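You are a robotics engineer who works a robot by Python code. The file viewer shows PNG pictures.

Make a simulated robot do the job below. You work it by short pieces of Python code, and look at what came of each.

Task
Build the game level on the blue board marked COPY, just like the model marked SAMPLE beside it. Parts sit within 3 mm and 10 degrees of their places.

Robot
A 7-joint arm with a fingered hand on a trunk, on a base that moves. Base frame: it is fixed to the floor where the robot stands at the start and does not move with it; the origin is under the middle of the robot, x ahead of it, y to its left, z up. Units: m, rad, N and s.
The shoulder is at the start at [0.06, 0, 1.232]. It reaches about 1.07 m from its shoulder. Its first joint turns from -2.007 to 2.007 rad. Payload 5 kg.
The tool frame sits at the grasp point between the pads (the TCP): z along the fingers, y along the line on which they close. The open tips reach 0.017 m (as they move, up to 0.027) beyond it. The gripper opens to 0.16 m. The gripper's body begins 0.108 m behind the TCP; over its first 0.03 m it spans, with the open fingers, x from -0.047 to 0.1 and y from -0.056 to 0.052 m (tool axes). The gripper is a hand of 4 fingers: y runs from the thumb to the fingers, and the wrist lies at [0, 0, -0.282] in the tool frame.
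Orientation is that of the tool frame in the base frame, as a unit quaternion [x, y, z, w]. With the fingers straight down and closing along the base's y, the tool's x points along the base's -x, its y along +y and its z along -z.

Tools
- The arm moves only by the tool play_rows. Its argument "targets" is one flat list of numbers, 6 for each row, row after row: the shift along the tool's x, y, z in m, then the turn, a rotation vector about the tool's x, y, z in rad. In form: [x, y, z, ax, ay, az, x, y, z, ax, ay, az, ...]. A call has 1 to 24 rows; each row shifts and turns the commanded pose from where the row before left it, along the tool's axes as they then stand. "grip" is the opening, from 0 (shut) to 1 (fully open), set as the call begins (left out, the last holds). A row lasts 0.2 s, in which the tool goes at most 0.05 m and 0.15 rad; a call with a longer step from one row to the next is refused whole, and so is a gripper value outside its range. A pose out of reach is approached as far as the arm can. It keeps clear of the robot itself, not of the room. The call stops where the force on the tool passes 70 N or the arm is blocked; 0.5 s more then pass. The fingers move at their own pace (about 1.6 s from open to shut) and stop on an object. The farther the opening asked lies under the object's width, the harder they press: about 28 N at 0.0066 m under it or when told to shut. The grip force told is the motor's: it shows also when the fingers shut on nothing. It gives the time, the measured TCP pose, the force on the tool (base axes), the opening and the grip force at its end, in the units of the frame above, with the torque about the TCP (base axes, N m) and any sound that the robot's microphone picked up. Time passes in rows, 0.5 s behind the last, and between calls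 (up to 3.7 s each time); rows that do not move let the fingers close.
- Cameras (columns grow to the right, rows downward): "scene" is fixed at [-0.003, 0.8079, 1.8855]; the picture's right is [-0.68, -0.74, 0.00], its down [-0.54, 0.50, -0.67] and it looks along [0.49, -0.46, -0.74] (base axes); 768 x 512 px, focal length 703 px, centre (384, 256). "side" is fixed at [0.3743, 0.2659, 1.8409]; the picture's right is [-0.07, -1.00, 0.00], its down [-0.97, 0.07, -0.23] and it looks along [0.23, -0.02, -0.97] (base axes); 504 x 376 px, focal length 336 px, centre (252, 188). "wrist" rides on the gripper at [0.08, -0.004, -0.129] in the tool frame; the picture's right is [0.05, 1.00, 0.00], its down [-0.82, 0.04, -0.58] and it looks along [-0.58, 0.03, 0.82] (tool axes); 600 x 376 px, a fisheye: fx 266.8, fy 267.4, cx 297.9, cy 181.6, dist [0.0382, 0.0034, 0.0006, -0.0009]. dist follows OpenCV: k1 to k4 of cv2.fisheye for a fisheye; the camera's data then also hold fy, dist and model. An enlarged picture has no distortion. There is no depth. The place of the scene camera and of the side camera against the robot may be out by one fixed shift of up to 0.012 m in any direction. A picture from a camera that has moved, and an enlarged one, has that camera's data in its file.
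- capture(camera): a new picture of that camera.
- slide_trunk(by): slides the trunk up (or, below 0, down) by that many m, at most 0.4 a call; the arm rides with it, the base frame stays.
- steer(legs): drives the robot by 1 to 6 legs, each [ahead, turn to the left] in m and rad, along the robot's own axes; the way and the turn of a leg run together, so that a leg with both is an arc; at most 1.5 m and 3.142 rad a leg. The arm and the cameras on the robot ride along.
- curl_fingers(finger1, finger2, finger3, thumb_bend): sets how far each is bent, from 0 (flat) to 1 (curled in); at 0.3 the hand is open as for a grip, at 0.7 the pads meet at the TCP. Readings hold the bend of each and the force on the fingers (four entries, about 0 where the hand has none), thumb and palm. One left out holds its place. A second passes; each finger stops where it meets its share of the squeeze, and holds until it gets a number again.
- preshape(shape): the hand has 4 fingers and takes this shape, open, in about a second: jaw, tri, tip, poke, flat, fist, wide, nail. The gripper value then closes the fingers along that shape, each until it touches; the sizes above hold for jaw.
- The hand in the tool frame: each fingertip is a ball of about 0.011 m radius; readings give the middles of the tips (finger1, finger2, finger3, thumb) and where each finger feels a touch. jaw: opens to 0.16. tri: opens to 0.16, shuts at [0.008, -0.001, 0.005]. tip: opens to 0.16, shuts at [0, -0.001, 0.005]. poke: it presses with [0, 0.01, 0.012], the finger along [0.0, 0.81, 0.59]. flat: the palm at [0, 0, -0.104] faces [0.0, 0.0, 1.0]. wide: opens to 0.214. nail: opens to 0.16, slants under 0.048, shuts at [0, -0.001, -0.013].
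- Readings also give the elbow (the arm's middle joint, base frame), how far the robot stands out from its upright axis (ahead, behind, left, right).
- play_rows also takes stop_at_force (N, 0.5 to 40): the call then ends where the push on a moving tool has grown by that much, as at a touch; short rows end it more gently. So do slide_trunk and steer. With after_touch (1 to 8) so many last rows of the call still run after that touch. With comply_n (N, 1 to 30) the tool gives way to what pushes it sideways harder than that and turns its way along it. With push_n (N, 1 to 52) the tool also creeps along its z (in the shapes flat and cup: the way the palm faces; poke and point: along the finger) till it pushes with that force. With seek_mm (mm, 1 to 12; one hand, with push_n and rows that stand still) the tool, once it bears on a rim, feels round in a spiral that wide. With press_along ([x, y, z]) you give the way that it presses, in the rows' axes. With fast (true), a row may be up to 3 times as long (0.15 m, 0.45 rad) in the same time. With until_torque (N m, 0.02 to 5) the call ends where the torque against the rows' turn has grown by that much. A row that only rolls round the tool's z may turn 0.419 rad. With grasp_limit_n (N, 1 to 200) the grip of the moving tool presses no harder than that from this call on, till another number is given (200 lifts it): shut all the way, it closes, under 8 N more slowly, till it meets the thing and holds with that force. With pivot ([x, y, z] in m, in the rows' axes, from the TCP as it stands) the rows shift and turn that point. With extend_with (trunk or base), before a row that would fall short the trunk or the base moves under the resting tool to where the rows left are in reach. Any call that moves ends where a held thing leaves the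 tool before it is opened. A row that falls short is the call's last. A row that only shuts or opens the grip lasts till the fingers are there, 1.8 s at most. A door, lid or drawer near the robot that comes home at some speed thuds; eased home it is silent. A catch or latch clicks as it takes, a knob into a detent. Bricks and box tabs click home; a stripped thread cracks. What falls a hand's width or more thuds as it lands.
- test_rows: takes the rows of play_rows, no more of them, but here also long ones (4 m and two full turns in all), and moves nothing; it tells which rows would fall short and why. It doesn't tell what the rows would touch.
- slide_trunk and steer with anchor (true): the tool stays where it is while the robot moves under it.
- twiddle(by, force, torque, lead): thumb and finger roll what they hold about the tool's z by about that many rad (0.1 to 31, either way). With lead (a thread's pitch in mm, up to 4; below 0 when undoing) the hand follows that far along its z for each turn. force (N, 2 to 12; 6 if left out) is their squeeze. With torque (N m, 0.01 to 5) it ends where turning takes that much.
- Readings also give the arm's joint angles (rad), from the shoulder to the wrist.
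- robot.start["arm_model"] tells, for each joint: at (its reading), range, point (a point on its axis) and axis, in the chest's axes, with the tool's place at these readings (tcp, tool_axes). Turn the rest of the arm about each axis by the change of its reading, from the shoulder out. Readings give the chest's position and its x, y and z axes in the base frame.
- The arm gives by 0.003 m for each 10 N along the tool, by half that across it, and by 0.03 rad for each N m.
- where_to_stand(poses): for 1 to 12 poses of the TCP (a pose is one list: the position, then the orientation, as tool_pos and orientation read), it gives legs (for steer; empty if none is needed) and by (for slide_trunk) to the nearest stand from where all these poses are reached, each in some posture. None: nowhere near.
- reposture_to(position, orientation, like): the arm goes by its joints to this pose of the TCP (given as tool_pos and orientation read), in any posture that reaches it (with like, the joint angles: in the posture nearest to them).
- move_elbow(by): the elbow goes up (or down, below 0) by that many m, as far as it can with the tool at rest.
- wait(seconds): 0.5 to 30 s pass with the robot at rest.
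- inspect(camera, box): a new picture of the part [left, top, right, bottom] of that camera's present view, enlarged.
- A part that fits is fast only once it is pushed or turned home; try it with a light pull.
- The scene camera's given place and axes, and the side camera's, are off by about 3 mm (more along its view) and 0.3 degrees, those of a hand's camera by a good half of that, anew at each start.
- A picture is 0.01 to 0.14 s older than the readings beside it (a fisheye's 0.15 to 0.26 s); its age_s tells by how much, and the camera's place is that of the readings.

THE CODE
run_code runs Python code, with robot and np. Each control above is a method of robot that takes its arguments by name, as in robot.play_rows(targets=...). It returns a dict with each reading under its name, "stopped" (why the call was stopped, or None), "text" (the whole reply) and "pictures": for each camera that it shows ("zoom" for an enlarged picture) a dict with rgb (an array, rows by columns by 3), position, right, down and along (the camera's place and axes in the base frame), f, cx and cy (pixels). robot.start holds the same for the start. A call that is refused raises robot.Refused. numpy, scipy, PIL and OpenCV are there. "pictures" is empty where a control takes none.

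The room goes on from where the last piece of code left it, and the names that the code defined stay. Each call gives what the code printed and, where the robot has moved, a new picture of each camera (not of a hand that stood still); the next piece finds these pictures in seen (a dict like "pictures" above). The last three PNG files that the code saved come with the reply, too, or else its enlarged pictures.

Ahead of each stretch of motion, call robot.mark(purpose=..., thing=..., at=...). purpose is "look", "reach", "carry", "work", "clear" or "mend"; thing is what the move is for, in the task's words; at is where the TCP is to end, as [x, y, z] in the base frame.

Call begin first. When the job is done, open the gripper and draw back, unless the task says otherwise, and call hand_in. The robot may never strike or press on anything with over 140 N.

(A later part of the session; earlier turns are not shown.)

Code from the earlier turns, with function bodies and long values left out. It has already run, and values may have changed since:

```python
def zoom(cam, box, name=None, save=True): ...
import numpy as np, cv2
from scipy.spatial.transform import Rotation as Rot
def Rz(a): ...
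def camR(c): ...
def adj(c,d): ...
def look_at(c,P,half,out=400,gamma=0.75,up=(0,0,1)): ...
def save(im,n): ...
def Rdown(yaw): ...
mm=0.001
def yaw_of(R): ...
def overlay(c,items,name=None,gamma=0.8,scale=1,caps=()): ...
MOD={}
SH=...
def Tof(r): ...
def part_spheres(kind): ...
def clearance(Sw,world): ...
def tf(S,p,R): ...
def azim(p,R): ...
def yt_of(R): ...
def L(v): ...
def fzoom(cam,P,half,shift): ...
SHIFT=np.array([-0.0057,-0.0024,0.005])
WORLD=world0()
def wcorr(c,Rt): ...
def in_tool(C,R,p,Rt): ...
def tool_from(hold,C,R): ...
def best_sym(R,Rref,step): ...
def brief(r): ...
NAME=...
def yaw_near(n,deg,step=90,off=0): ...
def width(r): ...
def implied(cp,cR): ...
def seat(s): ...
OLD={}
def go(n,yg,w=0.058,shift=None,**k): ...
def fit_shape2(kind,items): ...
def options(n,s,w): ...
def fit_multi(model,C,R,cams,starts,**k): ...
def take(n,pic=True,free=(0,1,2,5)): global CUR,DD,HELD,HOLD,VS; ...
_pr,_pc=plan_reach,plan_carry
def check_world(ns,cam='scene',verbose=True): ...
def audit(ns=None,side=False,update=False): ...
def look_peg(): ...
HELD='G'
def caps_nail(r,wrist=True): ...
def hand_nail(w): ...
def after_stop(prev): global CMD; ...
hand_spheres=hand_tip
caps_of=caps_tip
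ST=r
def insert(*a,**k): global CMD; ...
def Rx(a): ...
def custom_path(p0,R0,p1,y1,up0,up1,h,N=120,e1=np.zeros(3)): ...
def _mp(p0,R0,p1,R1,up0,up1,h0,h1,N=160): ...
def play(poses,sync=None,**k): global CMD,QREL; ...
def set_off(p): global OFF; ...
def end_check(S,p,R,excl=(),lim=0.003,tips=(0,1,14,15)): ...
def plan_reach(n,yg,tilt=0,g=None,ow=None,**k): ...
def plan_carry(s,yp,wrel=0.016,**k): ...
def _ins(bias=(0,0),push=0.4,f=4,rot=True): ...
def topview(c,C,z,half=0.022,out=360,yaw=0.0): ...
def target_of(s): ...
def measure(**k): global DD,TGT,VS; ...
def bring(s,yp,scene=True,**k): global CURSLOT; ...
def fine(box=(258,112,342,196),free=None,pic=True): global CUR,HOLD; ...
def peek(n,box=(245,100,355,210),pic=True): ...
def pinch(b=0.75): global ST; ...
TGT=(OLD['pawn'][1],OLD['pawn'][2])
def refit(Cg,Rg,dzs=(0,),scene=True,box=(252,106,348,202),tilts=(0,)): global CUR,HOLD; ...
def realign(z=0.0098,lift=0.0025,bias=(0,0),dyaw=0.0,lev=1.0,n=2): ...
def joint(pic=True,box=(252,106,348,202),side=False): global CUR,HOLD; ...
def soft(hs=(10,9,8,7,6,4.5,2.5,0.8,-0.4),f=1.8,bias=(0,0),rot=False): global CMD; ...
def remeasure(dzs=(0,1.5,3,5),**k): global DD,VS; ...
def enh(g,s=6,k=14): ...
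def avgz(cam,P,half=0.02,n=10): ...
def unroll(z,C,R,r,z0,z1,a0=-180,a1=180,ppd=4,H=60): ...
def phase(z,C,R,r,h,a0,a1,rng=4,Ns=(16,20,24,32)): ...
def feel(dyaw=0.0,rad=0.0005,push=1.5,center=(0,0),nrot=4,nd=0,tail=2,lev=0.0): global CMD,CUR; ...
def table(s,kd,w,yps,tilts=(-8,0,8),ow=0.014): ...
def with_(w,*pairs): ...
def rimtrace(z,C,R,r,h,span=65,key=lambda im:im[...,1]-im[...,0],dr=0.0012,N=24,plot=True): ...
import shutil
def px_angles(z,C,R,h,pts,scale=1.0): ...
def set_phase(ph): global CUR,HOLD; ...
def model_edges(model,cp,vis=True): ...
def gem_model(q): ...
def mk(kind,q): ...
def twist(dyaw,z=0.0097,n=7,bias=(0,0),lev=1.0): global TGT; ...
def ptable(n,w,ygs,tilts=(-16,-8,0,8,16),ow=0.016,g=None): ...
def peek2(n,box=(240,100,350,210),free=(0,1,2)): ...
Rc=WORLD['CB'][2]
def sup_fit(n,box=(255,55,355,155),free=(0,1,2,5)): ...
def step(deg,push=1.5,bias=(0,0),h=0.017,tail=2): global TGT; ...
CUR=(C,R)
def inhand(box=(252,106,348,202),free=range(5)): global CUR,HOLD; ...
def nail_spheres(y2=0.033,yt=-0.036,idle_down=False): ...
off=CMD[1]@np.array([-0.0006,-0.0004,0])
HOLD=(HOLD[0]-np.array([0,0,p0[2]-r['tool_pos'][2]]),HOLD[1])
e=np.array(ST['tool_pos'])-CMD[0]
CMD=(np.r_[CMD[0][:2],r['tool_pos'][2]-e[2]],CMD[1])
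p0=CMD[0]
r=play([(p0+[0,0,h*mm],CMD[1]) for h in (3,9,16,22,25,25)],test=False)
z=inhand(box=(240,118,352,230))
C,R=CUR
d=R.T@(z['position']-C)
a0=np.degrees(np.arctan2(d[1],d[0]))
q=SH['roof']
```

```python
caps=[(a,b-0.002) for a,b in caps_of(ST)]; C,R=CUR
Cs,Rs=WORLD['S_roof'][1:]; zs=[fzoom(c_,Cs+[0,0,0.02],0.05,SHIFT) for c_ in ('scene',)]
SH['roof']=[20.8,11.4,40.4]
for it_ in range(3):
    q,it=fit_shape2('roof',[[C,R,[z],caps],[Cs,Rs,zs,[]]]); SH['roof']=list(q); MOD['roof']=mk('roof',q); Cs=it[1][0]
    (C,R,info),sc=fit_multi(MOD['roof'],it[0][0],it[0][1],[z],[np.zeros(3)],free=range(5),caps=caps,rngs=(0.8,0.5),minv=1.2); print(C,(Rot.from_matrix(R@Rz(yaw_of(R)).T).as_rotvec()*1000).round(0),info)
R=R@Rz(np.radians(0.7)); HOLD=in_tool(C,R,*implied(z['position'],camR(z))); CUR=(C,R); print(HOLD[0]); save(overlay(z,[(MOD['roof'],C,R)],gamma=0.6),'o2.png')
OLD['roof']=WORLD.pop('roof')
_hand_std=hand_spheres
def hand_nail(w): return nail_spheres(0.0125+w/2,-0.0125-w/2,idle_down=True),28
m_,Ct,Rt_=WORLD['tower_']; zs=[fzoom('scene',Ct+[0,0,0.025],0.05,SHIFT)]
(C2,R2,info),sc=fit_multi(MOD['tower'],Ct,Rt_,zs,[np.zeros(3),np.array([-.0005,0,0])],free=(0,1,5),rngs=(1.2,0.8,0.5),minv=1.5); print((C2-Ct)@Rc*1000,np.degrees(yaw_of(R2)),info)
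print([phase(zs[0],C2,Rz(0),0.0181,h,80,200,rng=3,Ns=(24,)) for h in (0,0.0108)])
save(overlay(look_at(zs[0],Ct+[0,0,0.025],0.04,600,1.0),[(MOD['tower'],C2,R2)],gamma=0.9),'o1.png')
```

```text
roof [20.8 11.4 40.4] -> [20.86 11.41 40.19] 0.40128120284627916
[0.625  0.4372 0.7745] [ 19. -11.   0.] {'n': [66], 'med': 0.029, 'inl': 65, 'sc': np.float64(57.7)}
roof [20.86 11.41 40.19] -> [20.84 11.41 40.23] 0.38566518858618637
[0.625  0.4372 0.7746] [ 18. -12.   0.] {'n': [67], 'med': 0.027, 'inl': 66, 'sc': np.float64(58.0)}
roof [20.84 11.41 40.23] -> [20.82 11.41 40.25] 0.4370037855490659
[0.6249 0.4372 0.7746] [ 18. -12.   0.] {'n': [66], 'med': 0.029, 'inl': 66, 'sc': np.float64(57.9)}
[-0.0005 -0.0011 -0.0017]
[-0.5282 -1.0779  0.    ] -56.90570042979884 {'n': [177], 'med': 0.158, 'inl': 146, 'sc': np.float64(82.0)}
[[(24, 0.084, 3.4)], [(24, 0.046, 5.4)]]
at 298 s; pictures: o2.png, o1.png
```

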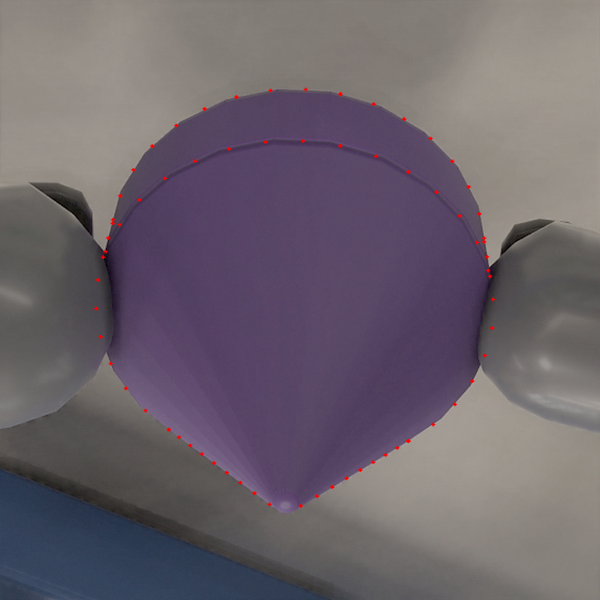

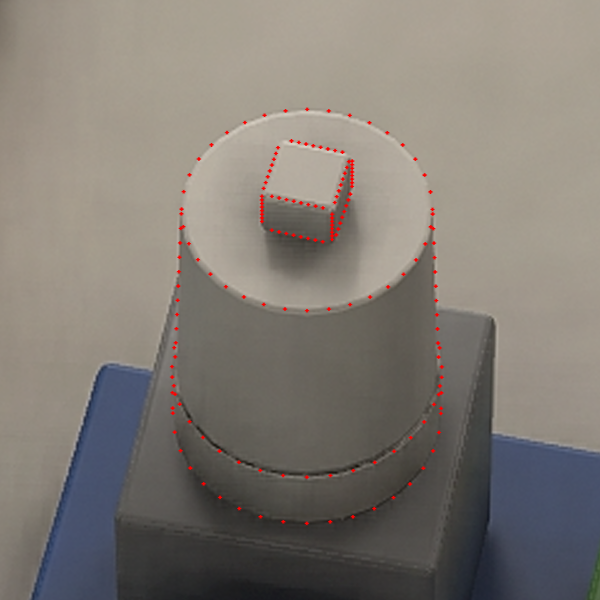

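```python
WORLD['tower_']=(MOD['tower'],C2+Rc@np.array([0.0003,0.0001,0]),Rz(np.radians(-56.2)))
hand_spheres=hand_nail; CURSLOT='roof'
Cs,Rs=target_of('roof'); print(Cs,WORLD['tower_'][1][2]+SH['tower'][4]*mm)
for k_ in range(-1,6):
    Rn=Rz(np.radians(3.8+15-15*k_)); pt,Rtt=tool_from(HOLD,Cs,Rn); c=clearance(tf(hand_nail(0.048)[0],pt,Rtt),{a:b for a,b in WORLD.items() if a!='tower_'}); print(round(np.degrees(yt_of(Rtt)[0]),1),c,azim(pt,Rtt)[1])
poses,pe=_pc('roof',70.65,target=(Cs,Rs),up0=0.03,margin=0.02)
S=np.vstack([hand_nail(0.038)[0],tf(part_spheres(HELD),*HOLD)])
cl=[clearance(tf(S,*P_),WORLD) for P_ in poses]; print([(round(c[0]*1000),c[1]) for c in cl])
assert min(c[0] for c in cl[:-3])>0.014
robot.mark(purpose='carry',thing=NAME[HELD],at=L(pe))
r=play(poses+[poses[-1]]*3,test=False); brief(r); print(r['fingertips'],r.get('touch')); assert not r['stopped']
measure(scene=True); shutil.copy('o1.png','o2.png'); BOX=(240,112,356,228); joint(box=BOX)
```

```text
[0.5625 0.3047 0.8669] 0.8670247846906636
Traceback (most recent call last):
  File "code175", line 4, in nail_spheres
    S=hand_spheres(0.05)[0]
      ~~~~~~~~~~~~^^^^^^
  File "code179", line 10, in hand_nail
    def hand_nail(w): return nail_spheres(0.0125+w/2,-0.0125-w/2,idle_down=True),28
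                             ~~~~~~~~~~~~^^^^^^^^^^^^^^^^^^^^^^^^^^^^^^^^^^^^^^^
  File "code175", line 4, in nail_spheres
    S=hand_spheres(0.05)[0]
      ~~~~~~~~~~~~^^^^^^
  File "code179", line 10, in hand_nail
    def hand_nail(w): return nail_spheres(0.0125+w/2,-0.0125-w/2,idle_down=True),28
                             ~~~~~~~~~~~~^^^^^^^^^^^^^^^^^^^^^^^^^^^^^^^^^^^^^^^
RecursionError: maximum recursion depth exceeded
at 298 s; pictures: none, as the robot has not moved
```

```python
hand_spheres=_hand_std; _S0=nail_spheres(0.0,0.0,idle_down=True)
def hand_nail(w):
    S=_S0.copy(); k=np.r_[np.ones(8),np.linspace(1,0,6)]; S[:14,1]+=k*(0.0125+w/2-0.0018); S[14:28,1]-=k*(0.0125+w/2+0.0018); return S,28
hand_spheres=hand_nail; CURSLOT='roof'
for k_ in range(-1,6):
    Rn=Rz(np.radians(3.8+15-15*k_)); pt,Rtt=tool_from(HOLD,Cs,Rn); c=clearance(tf(hand_nail(0.048)[0],pt,Rtt),{a:b for a,b in WORLD.items() if a!='tower_'}); print(round(np.degrees(yt_of(Rtt)[0]),1),c,azim(pt,Rtt)[1])
poses,pe=_pc('roof',70.65,target=(Cs,Rs),up0=0.03,margin=0.02)
S=np.vstack([hand_nail(0.038)[0],tf(part_spheres(HELD),*HOLD)])
cl=[clearance(tf(S,*P_),WORLD) for P_ in poses]; print([(round(c[0]*1000),c[1]) for c in cl])
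assert min(c[0] for c in cl[:-3])>0.014
robot.mark(purpose='carry',thing=NAME[HELD],at=L(pe))
r=play(poses+[poses[-1]]*3,test=False); brief(r); print(r['fingertips'],r.get('touch')); assert not r['stopped']
measure(scene=True); shutil.copy('o1.png','o2.png'); BOX=(240,112,356,228); joint(box=BOX)
```

```text
85.6 (np.float64(0.017706216532593244), 'bb_', np.int64(69)) 0.43086425433547487
70.6 (np.float64(0.03320465321141363), 't13_', np.int64(15)) 0.43193384718135414
55.6 (np.float64(0.024772821208891543), 't13_', np.int64(16)) 0.4326768511894557
40.6 (np.float64(0.012615765959059666), 'S_pawn', np.int64(76)) 0.43304440208915074
25.6 (np.float64(0.019285349762770385), 'S_pawn', np.int64(82)) 0.4330124174238926
10.6 (np.float64(0.015328243924319914), 'S_pawn', np.int64(69)) 0.43258299052167287
-4.4 (np.float64(0.014820699918407228), 'S_pawn', np.int64(69)) 0.4317842699034412
carry roof yaw 70.6 h (0.07, 0.07, 0) rows 9 zmax 0.904 seat clearance (np.float64(0.01056345091576455), 'tower_', np.int64(0))
[(22, 'k22_'), (30, 'tower_'), (29, 'tower_'), (26, 'tower_'), (20, 'tower_'), (30, 'tower_'), (26, 'tower_'), (11, 'tower_'), (5, 'tower_')]
  raw err mm [ 0.7 -0.1 -0.6] mrad [-0.2  2.   4.2]
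t 300.4 [0.5633, 0.3055, 0.8759] err mm [ 0.4 -0.  -0.4] mrad [-0.1  1.2  2.5] w 0.0369 F [0.2, 0.24, -0.51] bend [0.27, 0.66, 0.27, 0.5] ff [0.0, 4.9, 0.0, 0.0, 5.0, 0.0] q [-1.038, 0.653, -0.237, 2.183, 0.288, 0.419, -0.866]  
[[0.0299, 0.0946, 0.0046], [0.0002, 0.0284, -0.0114], [-0.0297, 0.0941, 0.0037], [-0.0002, -0.0321, -0.0142]] [None, [-0.0006, 0.0203, -0.0132], None, [0.0, -0.0219, -0.0116]]
starts [(675, 928), (677, 932), (503, 764), (697, 903), (679, 930)]
cam [ 1.3  0.4  1.8 -1.7  3.5 -1. ] 697 903 0.17
 support tower_ [-0.29  0.1   0.  ] 0 {'n': [65], 'med': 0.098, 'inl': 55}
slip [-0.1  0.1  0. ] [-4. -1.  0.] hold [-0.6 -1.  -1.7]
WRIST uvz [ 0.14  1.78 11.5 ] rot [-2.2  1.6  0.5] {'n': [65], 'med': 0.037, 'inl': 64, 'sc': np.float64(54.7)}
SCENE uvz [ 0.25  1.87 11.5 ] {'n': [53], 'med': 0.073, 'inl': 44}
  scene [-0.05  0.24  0.23] 70 80
JOINT uvz [ 0.16  1.83 11.41] rot [-2.3  5.8  0.5] {'n': [66, 57], 'med': 0.08, 'inl': 112, 'sc': np.float64(82.7)} [np.float64(81.4), np.float64(82.7), np.float64(82.7), np.float64(82.2), np.float64(82.5)] hold [-0.7 -1.  -1.6]
at 300 s; pictures: scene, wrist, side, o2.png, o1.png
```

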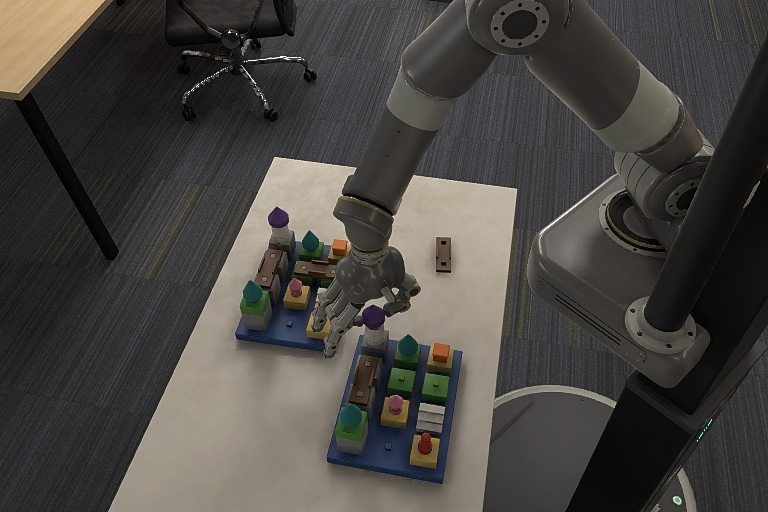

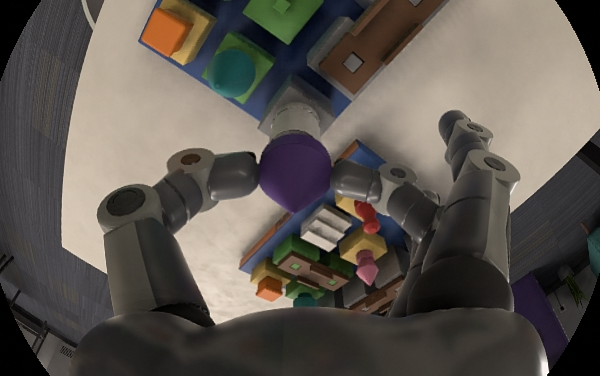

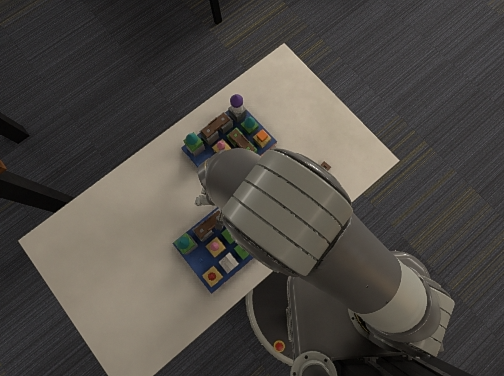

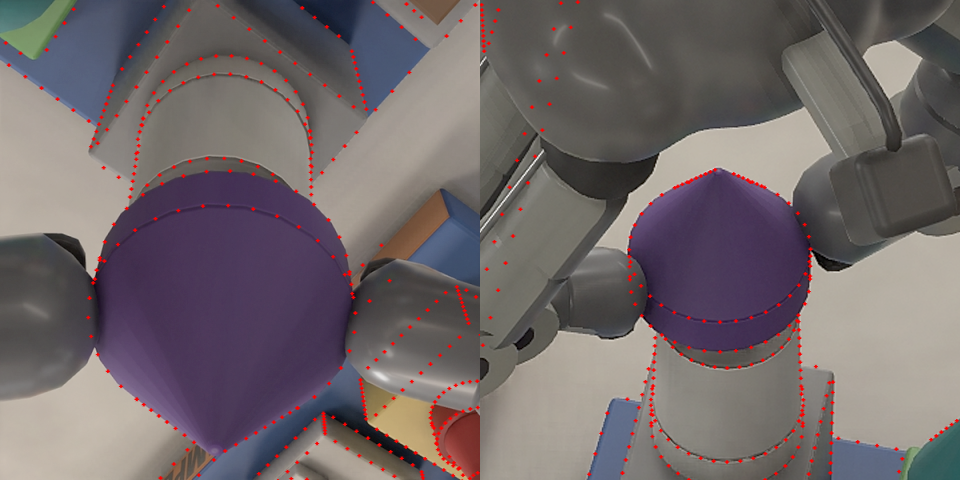

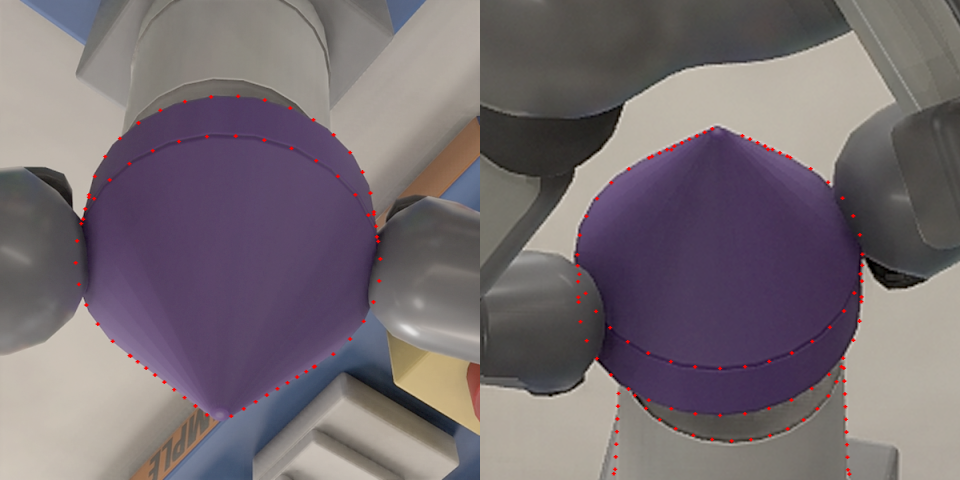

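```python
robot.mark(purpose='carry',thing=NAME[HELD],at=L(tool_from(HOLD,*TGT)[0]))
r=soft(hs=(10.6,9.9,9.2,8.5,7.8,7.1,6.3,5.2,3.6,2,0.6,-0.3),f=1.5)
measure(scene=False); joint(box=BOX)
```

```text
STOPPED stopped in row 8: the force on the tool changed by as much as was asked; the commanded pose now lies on the row's line, as far along as the tool got
t 302.5 [0.5614, 0.3043, 0.8717] err mm [ 0.1 -0.3 -0.4] mrad [-0.1  1.2 -1.4] w 0.037 F [-0.1, -1.1, 0.7] bend [0.27, 0.66, 0.27, 0.5] ff [0.0, 5.3, 0.0, 0.1, 5.4, 0.1] q [-1.033, 0.658, -0.229, 2.189, 0.297, 0.403, -0.864] stopped in row 8: the force on the tool changed by as much as was asked; the commanded pose now lies on the row's line, as far along as the tool got 
went down 4.2 of 11.4 [0.0002, 0.0284, -0.0114] [-0.0002, -0.0321, -0.0142]
starts [(710, 946), (704, 941), (452, 698), (446, 687), (703, 946)]
cam [ 1.6 -0.3  1.3 -2.7  5.5 -2.2] 710 946 0.149
 support tower_ [0.09 0.07 0.  ] 0 {'n': [53], 'med': 0.081, 'inl': 51}
slip [ 0.1 -0.  -0.4] [-9. -2.  0.] hold [-0.6 -1.  -2. ]
WRIST uvz [ 0.14 -0.89  7.96] rot [ 5.2 10.6  0.2] {'n': [66], 'med': 0.058, 'inl': 64, 'sc': np.float64(51.5)}
  scene [-0.08  0.11  0.16] 57 69
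JOINT uvz [ 0.09 -0.93  8.06] rot [ 4.4 11.   0.2] {'n': [67, 60], 'med': 0.077, 'inl': 103, 'sc': np.float64(82.7)} [np.float64(82.7), np.float64(81.1), np.float64(81.2), np.float64(82.5), np.float64(82.2)] hold [-0.5 -1.  -2.1]
at 302 s; pictures: scene, wrist, side, o1.png
```

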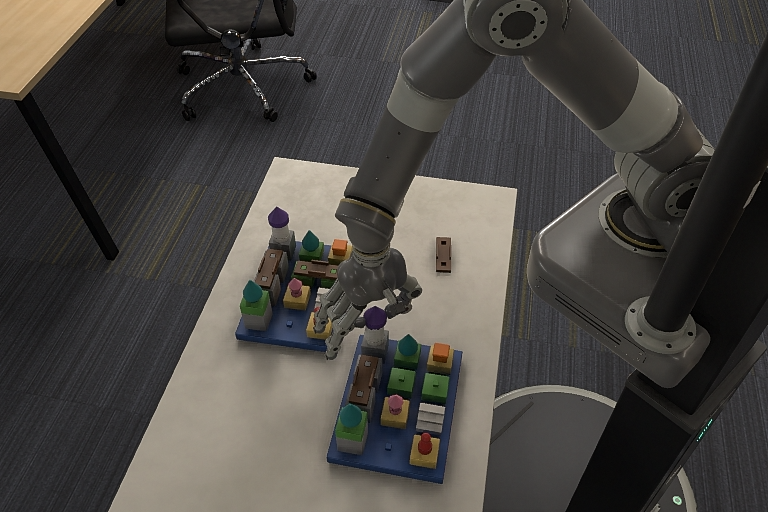

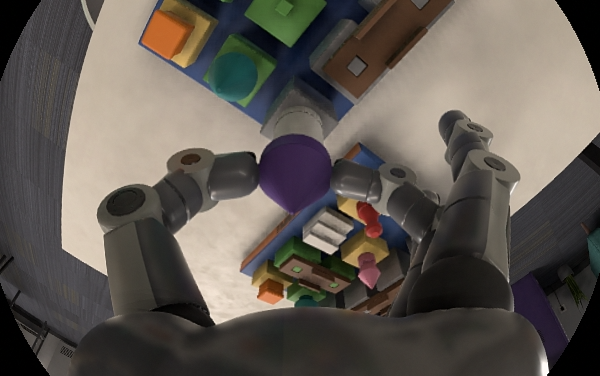

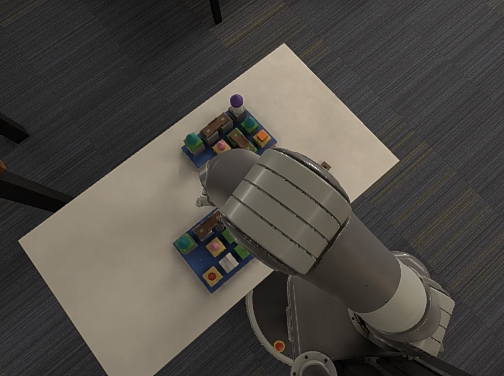

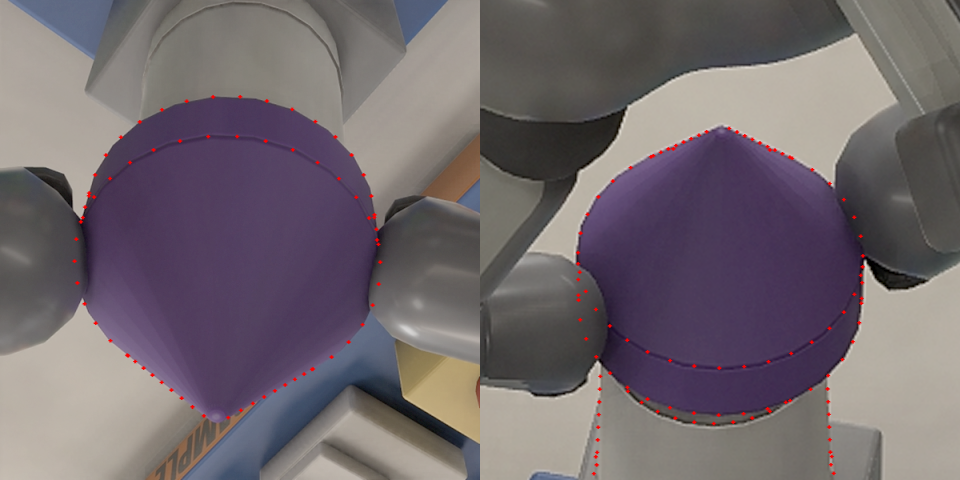

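```python
robot.mark(purpose='work',thing=NAME['roof'],at=L(CMD[0]))
def step(deg,push=1.3,bias=(0,0),h=0.011,tail=2,nrot=3):
    global TGT
    C,R=CUR; e=(C+Rz(np.radians(deg))@R[:,2]*h-TGT[0])@Rc*1000
    dz=feel(np.radians(deg),center=(bias[0]-e[0],bias[1]-e[1]),nrot=nrot,lev=0,push=push,tail=tail)
    TGT=(TGT[0],best_sym(TGT[1],CUR[1],0))
    measure(scene=False); joint(box=BOX); print('pinch point',((CUR[0]+CUR[1][:,2]*h-TGT[0])@Rc*1000).round(2)); return dz
dz=step(0,nrot=1)
```

```text
yaw 71 SANK -0.1 err mm [-0.6 -1.  -0.4] mrad [-0.1  1.2 -1.4] [0.0, -0.7, 1.0] [0.0, 0.01, -0.04] [0.0002, 0.0284, -0.0114] [-0.0002, -0.0321, -0.0142] 
starts [(716, 946), (703, 935), (427, 691), (436, 692), (709, 938)]
cam [ 1.5 -0.6  1.5 -1.6  5.2 -2.1] 716 946 0.14
 support tower_ [0.05 0.01 0.  ] 0 {'n': [51], 'med': 0.066, 'inl': 53}
slip [-0.   0.2 -0.2] [29. -3. -0.] hold [-0.6 -0.8 -2.3]
WRIST uvz [ 0.02 -0.87  8.41] rot [-16.8  -7.    0.5] {'n': [68], 'med': 0.044, 'inl': 65, 'sc': np.float64(55.9)}
  scene [-0.06  0.08  0.24] 51 70
JOINT uvz [ 0.05 -0.89  8.28] rot [-19.1  -5.3   0.5] {'n': [68, 60], 'med': 0.072, 'inl': 109, 'sc': np.float64(84.1)} [np.float64(84.1), np.float64(83.9), np.float64(83.8), np.float64(83.9), np.float64(84.0)] hold [-0.6 -0.9 -2.1]
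pinch point [-0.01 -0.68 19.28]
at 303 s; pictures: scene, wrist, side, o1.png
```

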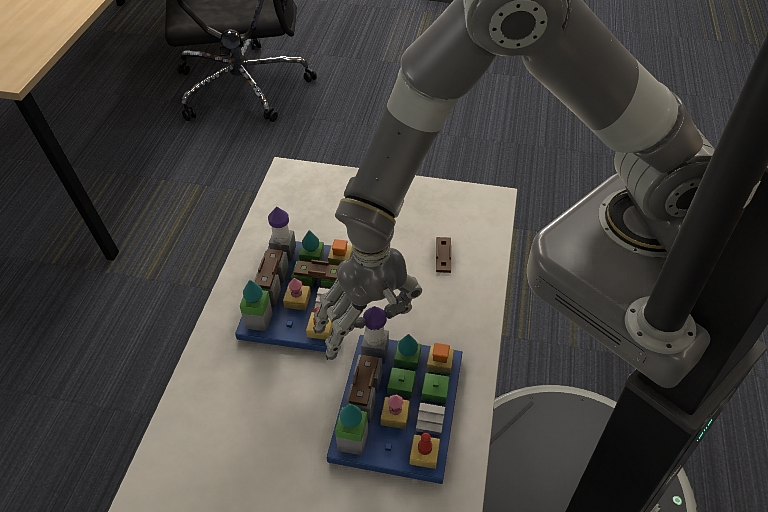

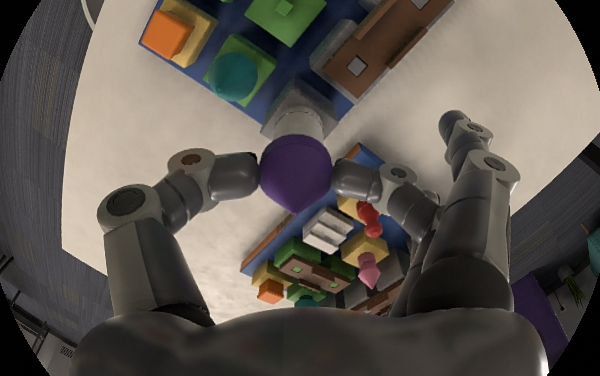

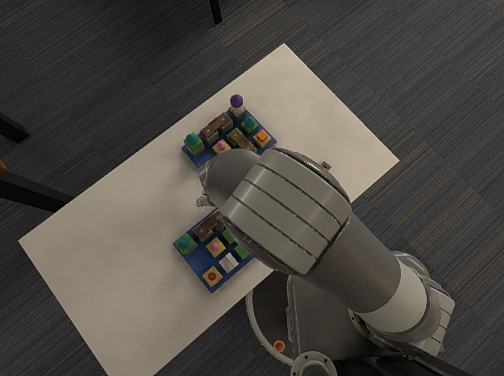

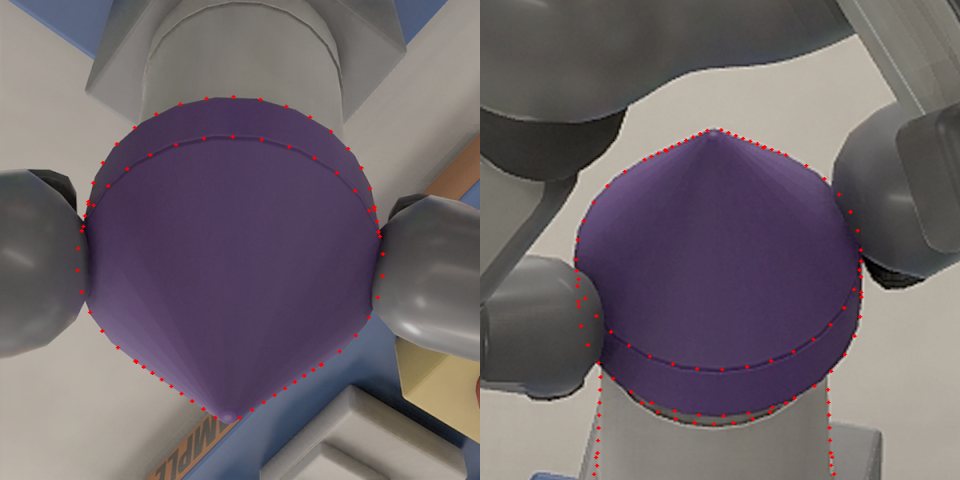

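```python
dz=step(-15,bias=(0,-0.45))
```

```text
yaw 56 SANK 0.3 err mm [-0.1  0.5 -0.4] mrad [ 3.5 -0.2 -5.1] [-0.3, 0.2, 1.2] [0.0, -0.01, 0.02] [0.0004, 0.0285, -0.0118] [-0.0004, -0.0304, -0.0139] 
starts [(703, 957), (706, 959), (443, 741), (707, 960), (530, 830)]
cam [ 0.7 -0.   2.2  3.4 -0.8 -1.2] 707 960 0.141
 support tower_ [-0.01  0.04  0.  ] 0 {'n': [51], 'med': 0.073, 'inl': 46}
slip [ 0.   0.1 -0.1] [12.  2. -0.] hold [-0.6 -0.8 -2.2]
WRIST uvz [-0.57 -0.01  7.67] rot [-23.5  -2.3  -2.2] {'n': [63], 'med': 0.05, 'inl': 60, 'sc': np.float64(49.9)}
  scene [-0.17 -0.08  0.06] 57 71
JOINT uvz [-0.55  0.02  7.65] rot [-28.7   4.2  -2.1] {'n': [66, 61], 'med': 0.107, 'inl': 102, 'sc': np.float64(72.7)} [np.float64(70.7), np.float64(70.4), np.float64(72.7), np.float64(70.7), np.float64(71.4)] hold [-0.6 -0.7 -2.2]
pinch point [-0.51  0.34 18.65]
at 304 s; pictures: scene, wrist, side, o1.png
```

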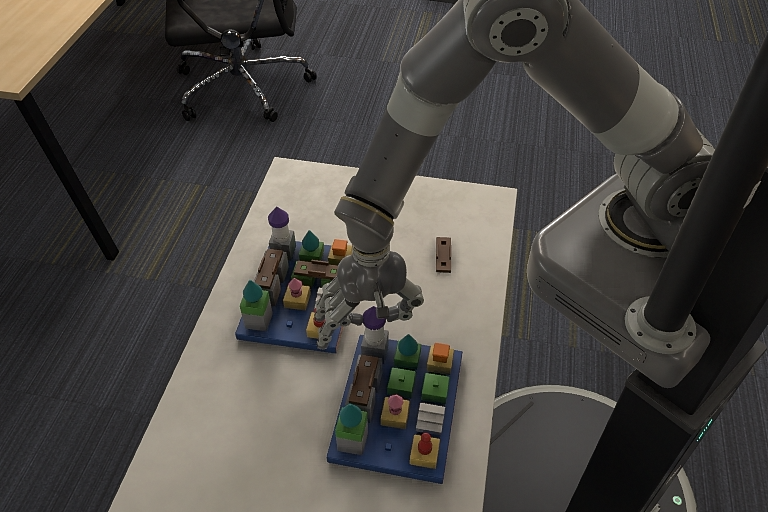

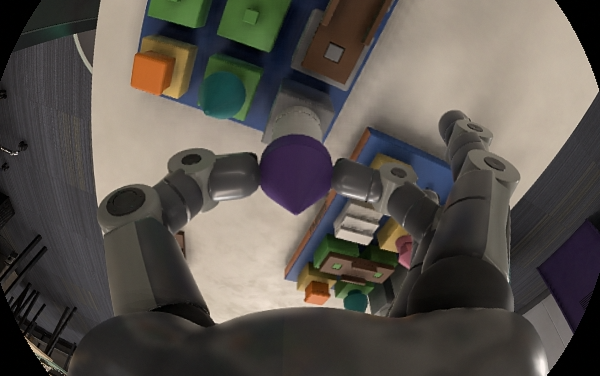

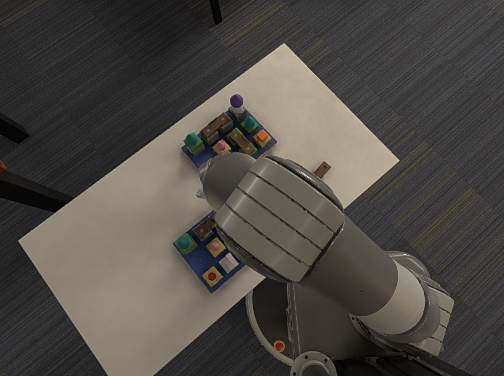

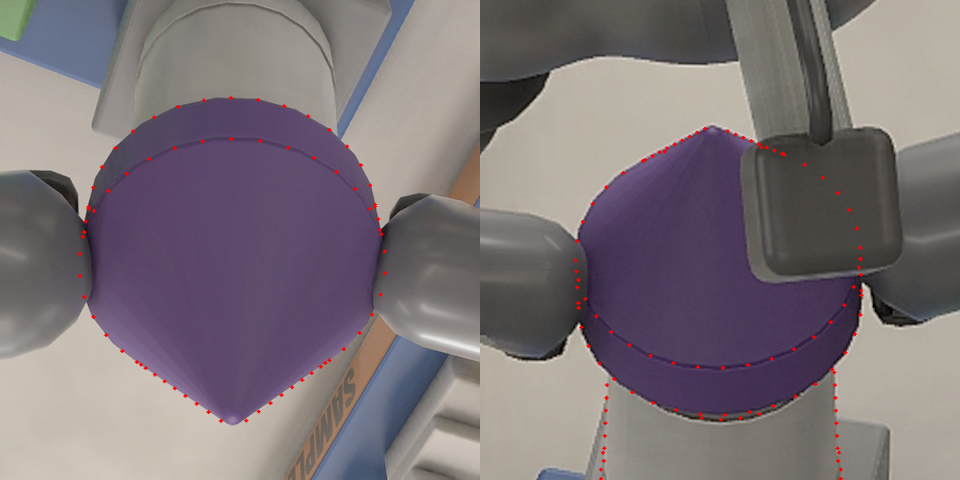

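```python
for k_ in range(2):
    dz=step(-15)
    if dz>0.9 or (CUR[0]-TGT[0])[2]<0.0071: break
```

```text
yaw 41 SANK -0.6 err mm [ 0.9 -0.3 -0.4] mrad [ 4.7 -1.5  1.3] [0.0, -0.9, 2.2] [-0.02, -0.02, -0.03] [0.0004, 0.0285, -0.0118] [0.0, -0.0311, -0.0151] 
starts [(675, 917), (676, 918), (583, 861), (620, 891), (671, 916)]
cam [ 2.2 -0.   1.4 -1.2  5.7 -4.2] 676 918 0.148
 support tower_ [ 0.1  -0.22  0.  ] 0 {'n': [52], 'med': 0.083, 'inl': 52}
slip [0.3 0.1 0.1] [-3.  7. -0.] hold [-0.3 -0.6 -2.2]
WRIST uvz [-0.25 -0.01  7.13] rot [-30.9  18.    2.4] {'n': [65], 'med': 0.048, 'inl': 59, 'sc': np.float64(51.5)}
  scene [-0.09  0.09  0.12] 55 71
JOINT uvz [-0.26 -0.06  7.12] rot [-29.6  20.2   2.5] {'n': [66, 59], 'med': 0.074, 'inl': 109, 'sc': np.float64(81.5)} [np.float64(81.4), np.float64(81.5), np.float64(80.7), np.float64(80.8), np.float64(81.0)] hold [-0.3 -0.7 -2.1]
pinch point [-0.03  0.27 18.12]
yaw 26 SANK 3.0 err mm [-0.7  0.3 -0.4] mrad [ 0.9 -2.4 -0.1] [0.4, 0.3, -1.2] [-0.01, -0.01, 0.02] [-0.0002, 0.0288, -0.0118] [0.0003, -0.0311, -0.0136] 
starts [(688, 970), (690, 971), (690, 961), (691, 966), (685, 970)]
cam [ 1.6  0.2  1.1 -0.5  4.6 -2. ] 691 966 0.146
 support tower_ [ 0.01 -0.19  0.  ] 0 {'n': [49], 'med': 0.064, 'inl': 50}
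slip [-0.1 -0.4  0.7] [-32.  -9.   0.] hold [-0.4 -1.1 -1.5]
WRIST uvz [-0.44 -0.58  5.09] rot [ 4.6 12.7  1.5] {'n': [66], 'med': 0.041, 'inl': 63, 'sc': np.float64(54.4)}
  scene [-0.11  0.01 -0.03] 54 65
JOINT uvz [-0.34 -0.67  4.87] rot [ 4.4 14.   1.5] {'n': [67, 68], 'med': 0.084, 'inl': 120, 'sc': np.float64(84.3)} [np.float64(83.1), np.float64(84.3), np.float64(83.2), np.float64(84.3), np.float64(83.4)] hold [-0.5 -1.1 -1.2]
pinch point [-0.19 -0.72 15.87]
at 307 s; pictures: scene, wrist, side, o1.png
```

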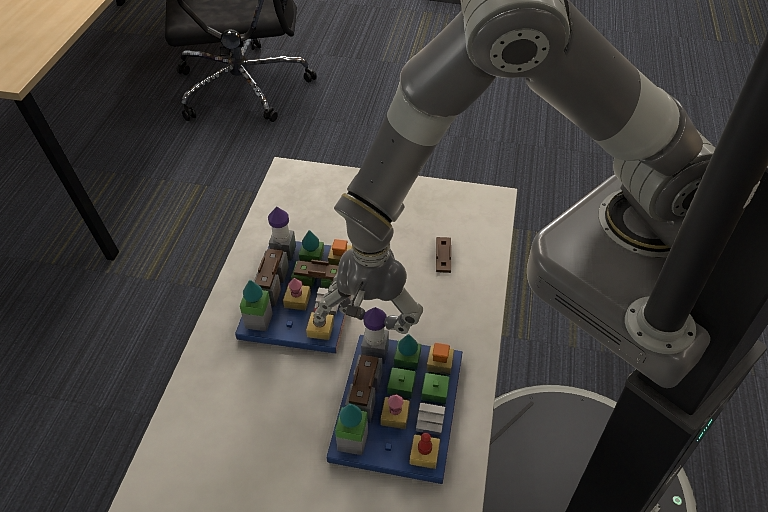

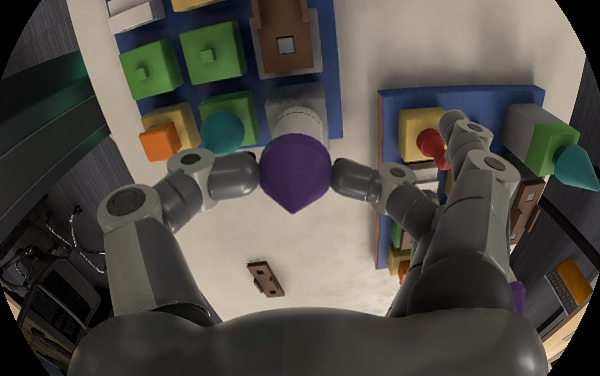

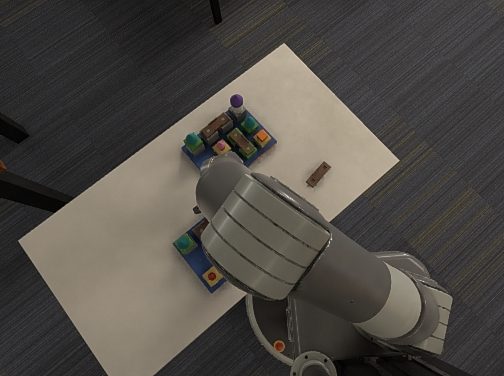

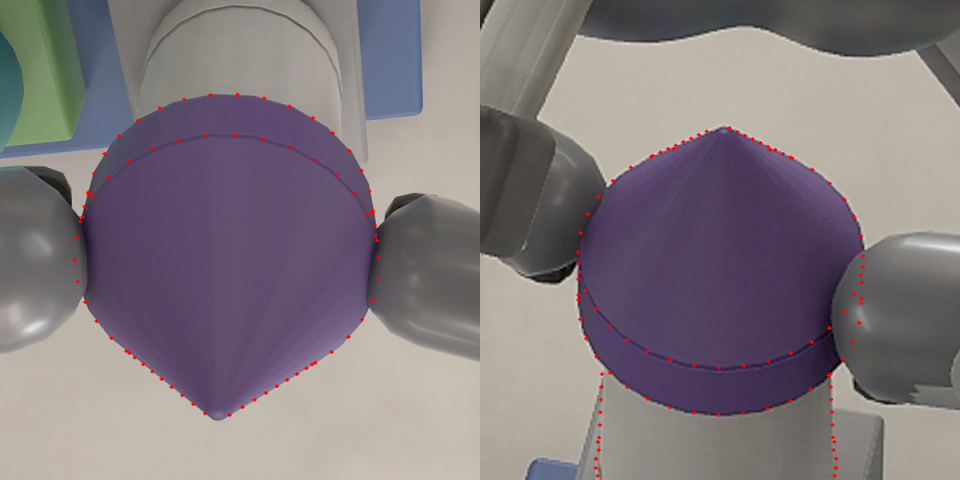

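```python
robot.mark(purpose='work',thing=NAME['roof'],at=L(CMD[0]-[0,0,0.005]))
r=soft(hs=(3.8,2.4,1.2,0.3,-0.5),f=2.5); print(r['finger forces'])
measure(scene=False); joint(box=BOX)
```

```text
t 308.7 [0.5612, 0.3055, 0.8647] err mm [-1.7  0.6  0.6] mrad [ 0.9 -2.4  1.6] w 0.0356 F [-0.2, -0.17, 0.77] bend [0.27, 0.66, 0.27, 0.5] ff [0.0, 5.3, 0.0, 0.0, 5.3, 0.0] q [-1.148, 0.703, -0.367, 2.182, 0.565, 0.447, -0.346]  
went down 4.4 of 4.9 [-0.0002, 0.0288, -0.0118] [0.0003, -0.0311, -0.0136]
[0.0, 5.3, 0.0, 0.0, 5.3, 0.0]
starts [(688, 926), (681, 926), (693, 927), (688, 926), (681, 924)]
cam [ 1.2  1.   0.8 -0.3  7.5 -1.3] 693 927 0.133
 support tower_ [ 0.04 -0.05  0.  ] 0 {'n': [48], 'med': 0.052, 'inl': 50}
slip [ 0.   0.  -0.3] [  1. -12.   0.] hold [-0.5 -1.1 -1.6]
WRIST uvz [-0.2   0.18 -0.19] rot [1.5 2.1 2.8] {'n': [65], 'med': 0.041, 'inl': 63, 'sc': np.float64(54.7)}
  scene [-0.24 -0.02 -0.02] 51 60
JOINT uvz [-0.01  0.06 -0.46] rot [3.  1.5 2.8] {'n': [69, 70], 'med': 0.111, 'inl': 116, 'sc': np.float64(75.9)} [np.float64(75.6), np.float64(75.4), np.float64(75.4), np.float64(75.7), np.float64(75.9)] hold [-0.7 -1.2 -1.3]
at 309 s; pictures: scene, wrist, side, o1.png
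```

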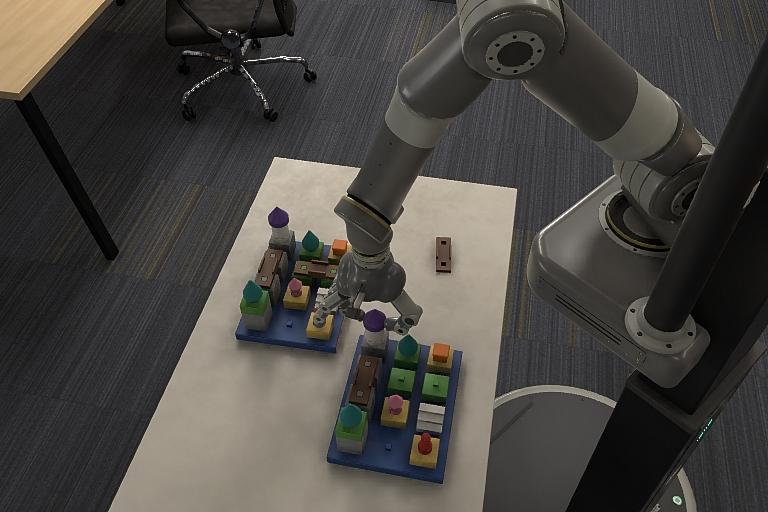

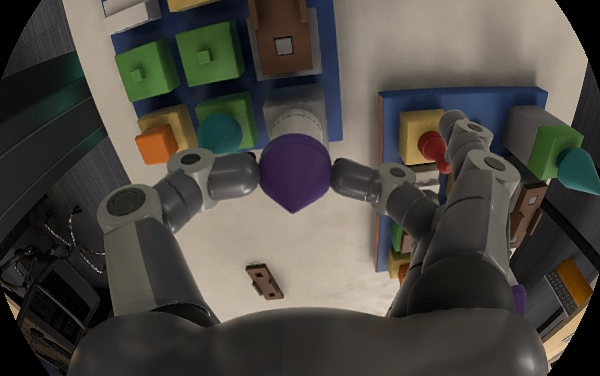

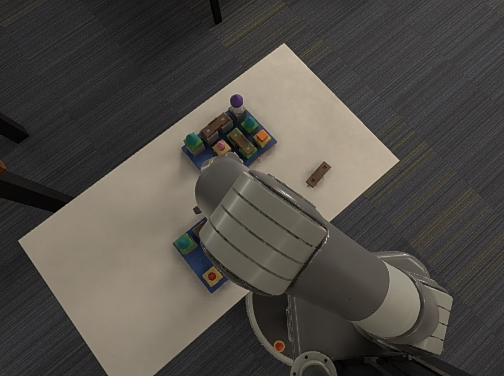

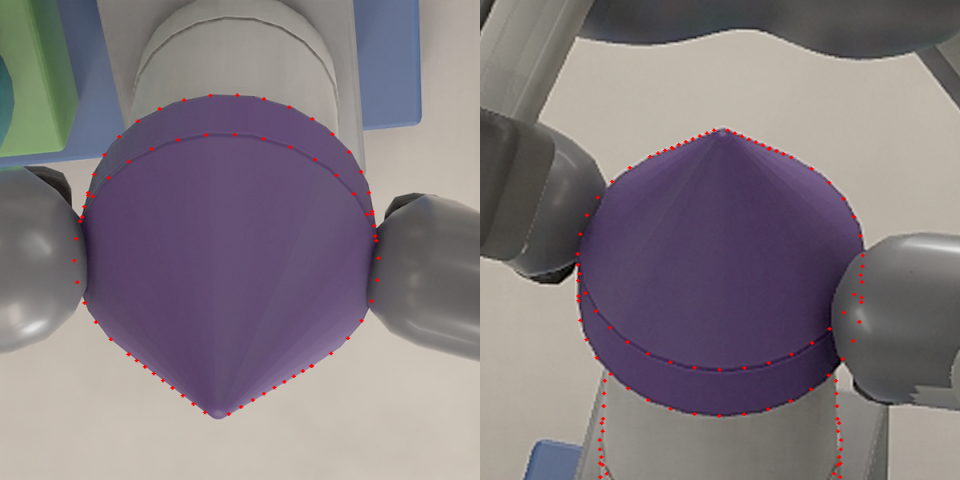

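```python
seat('roof'); hand_spheres=_hand_std
lift=[CMD]+[(CMD[0]+[0,0,h*mm],CMD[1]) for h in (8,24,42,52)]
CMD0=CMD; CMD=lift[-1]
try: poses,pg=go('b1',yaw_near('b1',44),w=0.078,g=(0.032,0.0165),up0=0.0,up1=0.03,margin=0.025)
finally: CMD=CMD0
S=hand_spheres(0.078)[0]; cl=[clearance(tf(S,*P_),{a:b for a,b in WORLD.items() if a!='b1'}) for P_ in [lift[-1]]+poses]; print([(round(c[0]*1000),c[1]) for c in cl])
assert min(c[0] for c in cl)>0.015
robot.mark(purpose='clear',thing=NAME['roof'],at=L(lift[-1][0]))
r=play(lift,test=False,grip=0.31); brief(r); print(r['fingertips']); assert not r['stopped'] and max(r['finger forces'])<1
robot.mark(purpose='reach',thing=NAME['bridge'],at=L(pg))
r=play(poses+[poses[-1]],test=False,grip=0.4875); brief(r); print(r.get('touch'))
q,C,R=peek2('b1',box=(215,60,385,250),free=(0,1,2,5))
_=audit(['roof_','tower_','k23_','t13_'])
```

```text
reach b1 h (0.0, 0.02, 0) rows 11 zmax 0.914 end clearance (np.float64(0.04524302718894393), 'SB')
[(31, 'roof_'), (29, 'roof_'), (29, 'roof_'), (43, 'roof_'), (58, 'S_pawn'), (58, 'S_chest'), (46, 'S_chest'), (47, 'S_chest'), (58, 'S_chest'), (57, 'SB'), (47, 'SB'), (45, 'SB')]
t 310.8 [0.5624, 0.3052, 0.9159] err mm [-0.5  0.3 -0.2] mrad [ 0.9 -2.4  1.6] w 0.0499 F [-0.1, 0.2, -1.1] bend [0.02, 0.61, 0.01, 0.45] ff [0.0, 0.1, 0.0, 0.0, 0.0, 0.1] q [-1.237, 0.586, -0.469, 2.204, 0.435, 0.562, -0.283]  
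[[0.0301, 0.1231, -0.0127], [0.0003, 0.0339, -0.0096], [-0.0296, 0.1249, -0.014], [-0.0002, -0.0381, -0.0114]]
  raw err mm [-0.6  0.4 -0.3] mrad [ 1.8 -0.8 -4.4]
t 313.7 [0.6594, 0.0163, 0.7718] err mm [-0.4  0.2 -0.2] mrad [ 1.1 -0.5 -2.7] w 0.0781 F [-0.5, 0.3, -0.5] bend [0.02, 0.5, 0.01, 0.51] ff [0.1, 0.0, 0.1, 0.0, 0.1, 0.1] q [-0.063, 0.887, -0.023, 2.211, 0.429, 0.052, -1.168]  
None
seen [-0.9  1.3 -0.7] {'n': [157], 'med': 0.05, 'inl': 135, 'sc': np.float64(108.5)} grasp point in tool [1.3 0.6 6.4] [[0.0301, 0.1231, -0.0127], [0.0006, 0.0506, 0.0063], [-0.0296, 0.1249, -0.014], [-0.0001, -0.052, 0.0048]]
roof_ stored [ 0.5 -0.2  0. ] seen [ 0.3 -0.3  0. ] yaw 28.1 {'n': [76], 'med': 0.091, 'inl': 62}
tower_ stored [ 0.5 -0.3  0. ] seen [ 0.6 -0.   0. ] yaw 2.0 {'n': [58], 'med': 0.094, 'inl': 47}
k23_ stored [0.1 0.  0. ] seen [ 0.1 -0.2  0. ] yaw 1.2 {'n': [64], 'med': 0.125, 'inl': 56}
t13_ stored [-0.7  0.2  0. ] seen [-0.5 -0.1  0. ] yaw -30.0 {'n': [61], 'med': 0.057, 'inl': 58}
at 314 s; pictures: scene, wrist, side, o1.png
```

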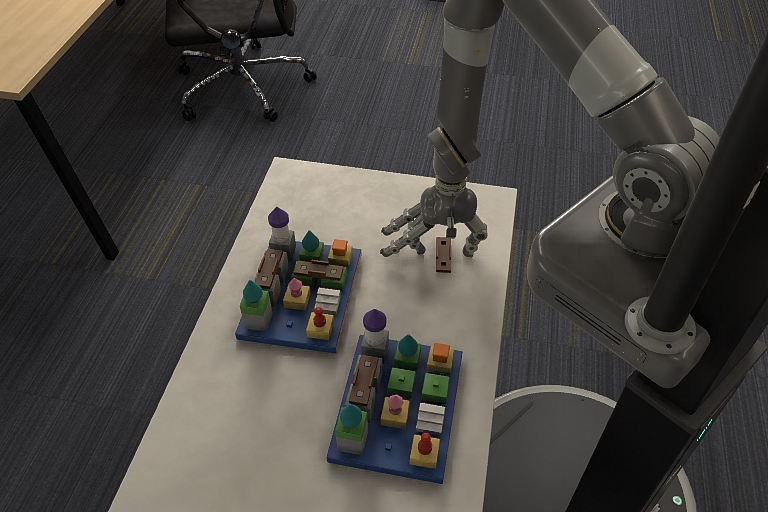

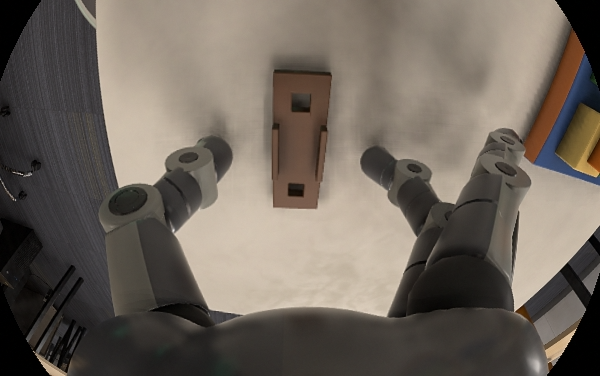

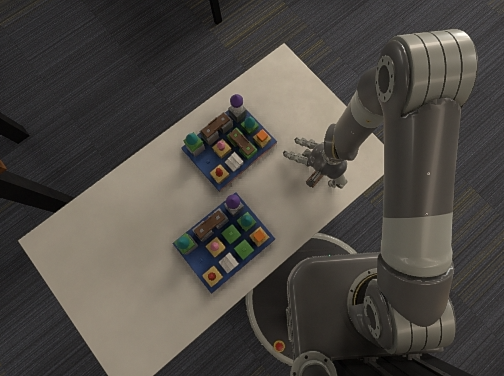

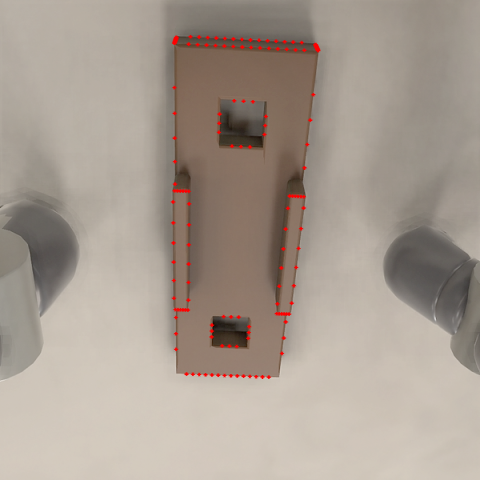

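```python
r=pinch(); assert abs(width(r)-0.028)<0.005 and r['finger forces'][1]>2,width(r)
WORLD['b1']=(MOD['bridge'],C,R); info=take('b1')
def bridge_fit(d=np.zeros(6)):
    global HOLD,CUR
    p,Rt=Tof(ST); zb=[adj(wcorr(zoom('wrist',b),Rt),d) for b in ([255,62,355,162],[248,122,348,222])]; caps=[(a+d[:3],b) for a,b in caps_of(ST)]
    pi,Ri=implied(zb[-1]['position'],camR(zb[-1]))
    (C,R,info),sc=fit_multi(MOD['bridge'],pi+Ri@HOLD[0],Ri@HOLD[1],zb,[Rt[:,1]*a*mm+np.array([0,0,b*mm]) for a in(0,-1,1,2) for b in (0,-1.5)],free=range(6),caps=caps,rngs=(1.5,1,0.6),minv=1.2)
    HOLD=in_tool(C,R,pi,Ri); CUR=(C,R); print((HOLD[0]*1000).round(1),(Rot.from_matrix(R@Rz(yaw_of(R)).T).as_rotvec()*1000).round(0),info)
    save(np.hstack([overlay(c,[(MOD['bridge'],C,R)],gamma=0.6,scale=0.8) for c in zb]),'o1.png')
bridge_fit()
Cs,Rs=target_of('bf'); Rs=best_sym(Rs,Rdown(np.radians(-54))@HOLD[1],np.pi); pt,Rtt=tool_from(HOLD,Cs,Rs)
for w_ in (0.032,0.040,0.046):
    S=tf(hand_spheres(w_)[0],pt+Rtt[:,1]*0.000,Rtt); S[[0,1,14,15],2]+=0.005
    print(w_,[(n,round(clearance(S,{n:WORLD[n]})[0]*1000,1),int(clearance(S,{n:WORLD[n]})[2])) for n in ('chest_','t13_','gem_','s01_','y03_','pawn_','roof_','tower_','bb_','t20_')])
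```

```text
t 314.9 [0.6593, 0.0165, 0.7718] err mm [-0.5  0.4 -0.2] mrad [ 1.1 -0.5 -2.7] w 0.1504 F [-0.12, 0.11, -0.19] bend [0.02, 0.57, 0.0, 0.59] ff [0.0, 0.0, 0.1, 0.0, 0.0, 0.0] q [-0.063, 0.887, -0.023, 2.211, 0.429, 0.052, -1.168]  
[0.0008, 0.0352, 0.0057] [0.0005, -0.0372, 0.0048] None
Traceback (most recent call last):
  File "code188", line 1, in <module>
    r=pinch(); assert abs(width(r)-0.028)<0.005 and r['finger forces'][1]>2,width(r)
                      ^^^^^^^^^^^^^^^^^^^^^^^^^^^^^^^^^^^^^^^^^^^^^^^^^^^^^
AssertionError: 0.04839999999999999
at 315 s; pictures: scene, wrist, side
```

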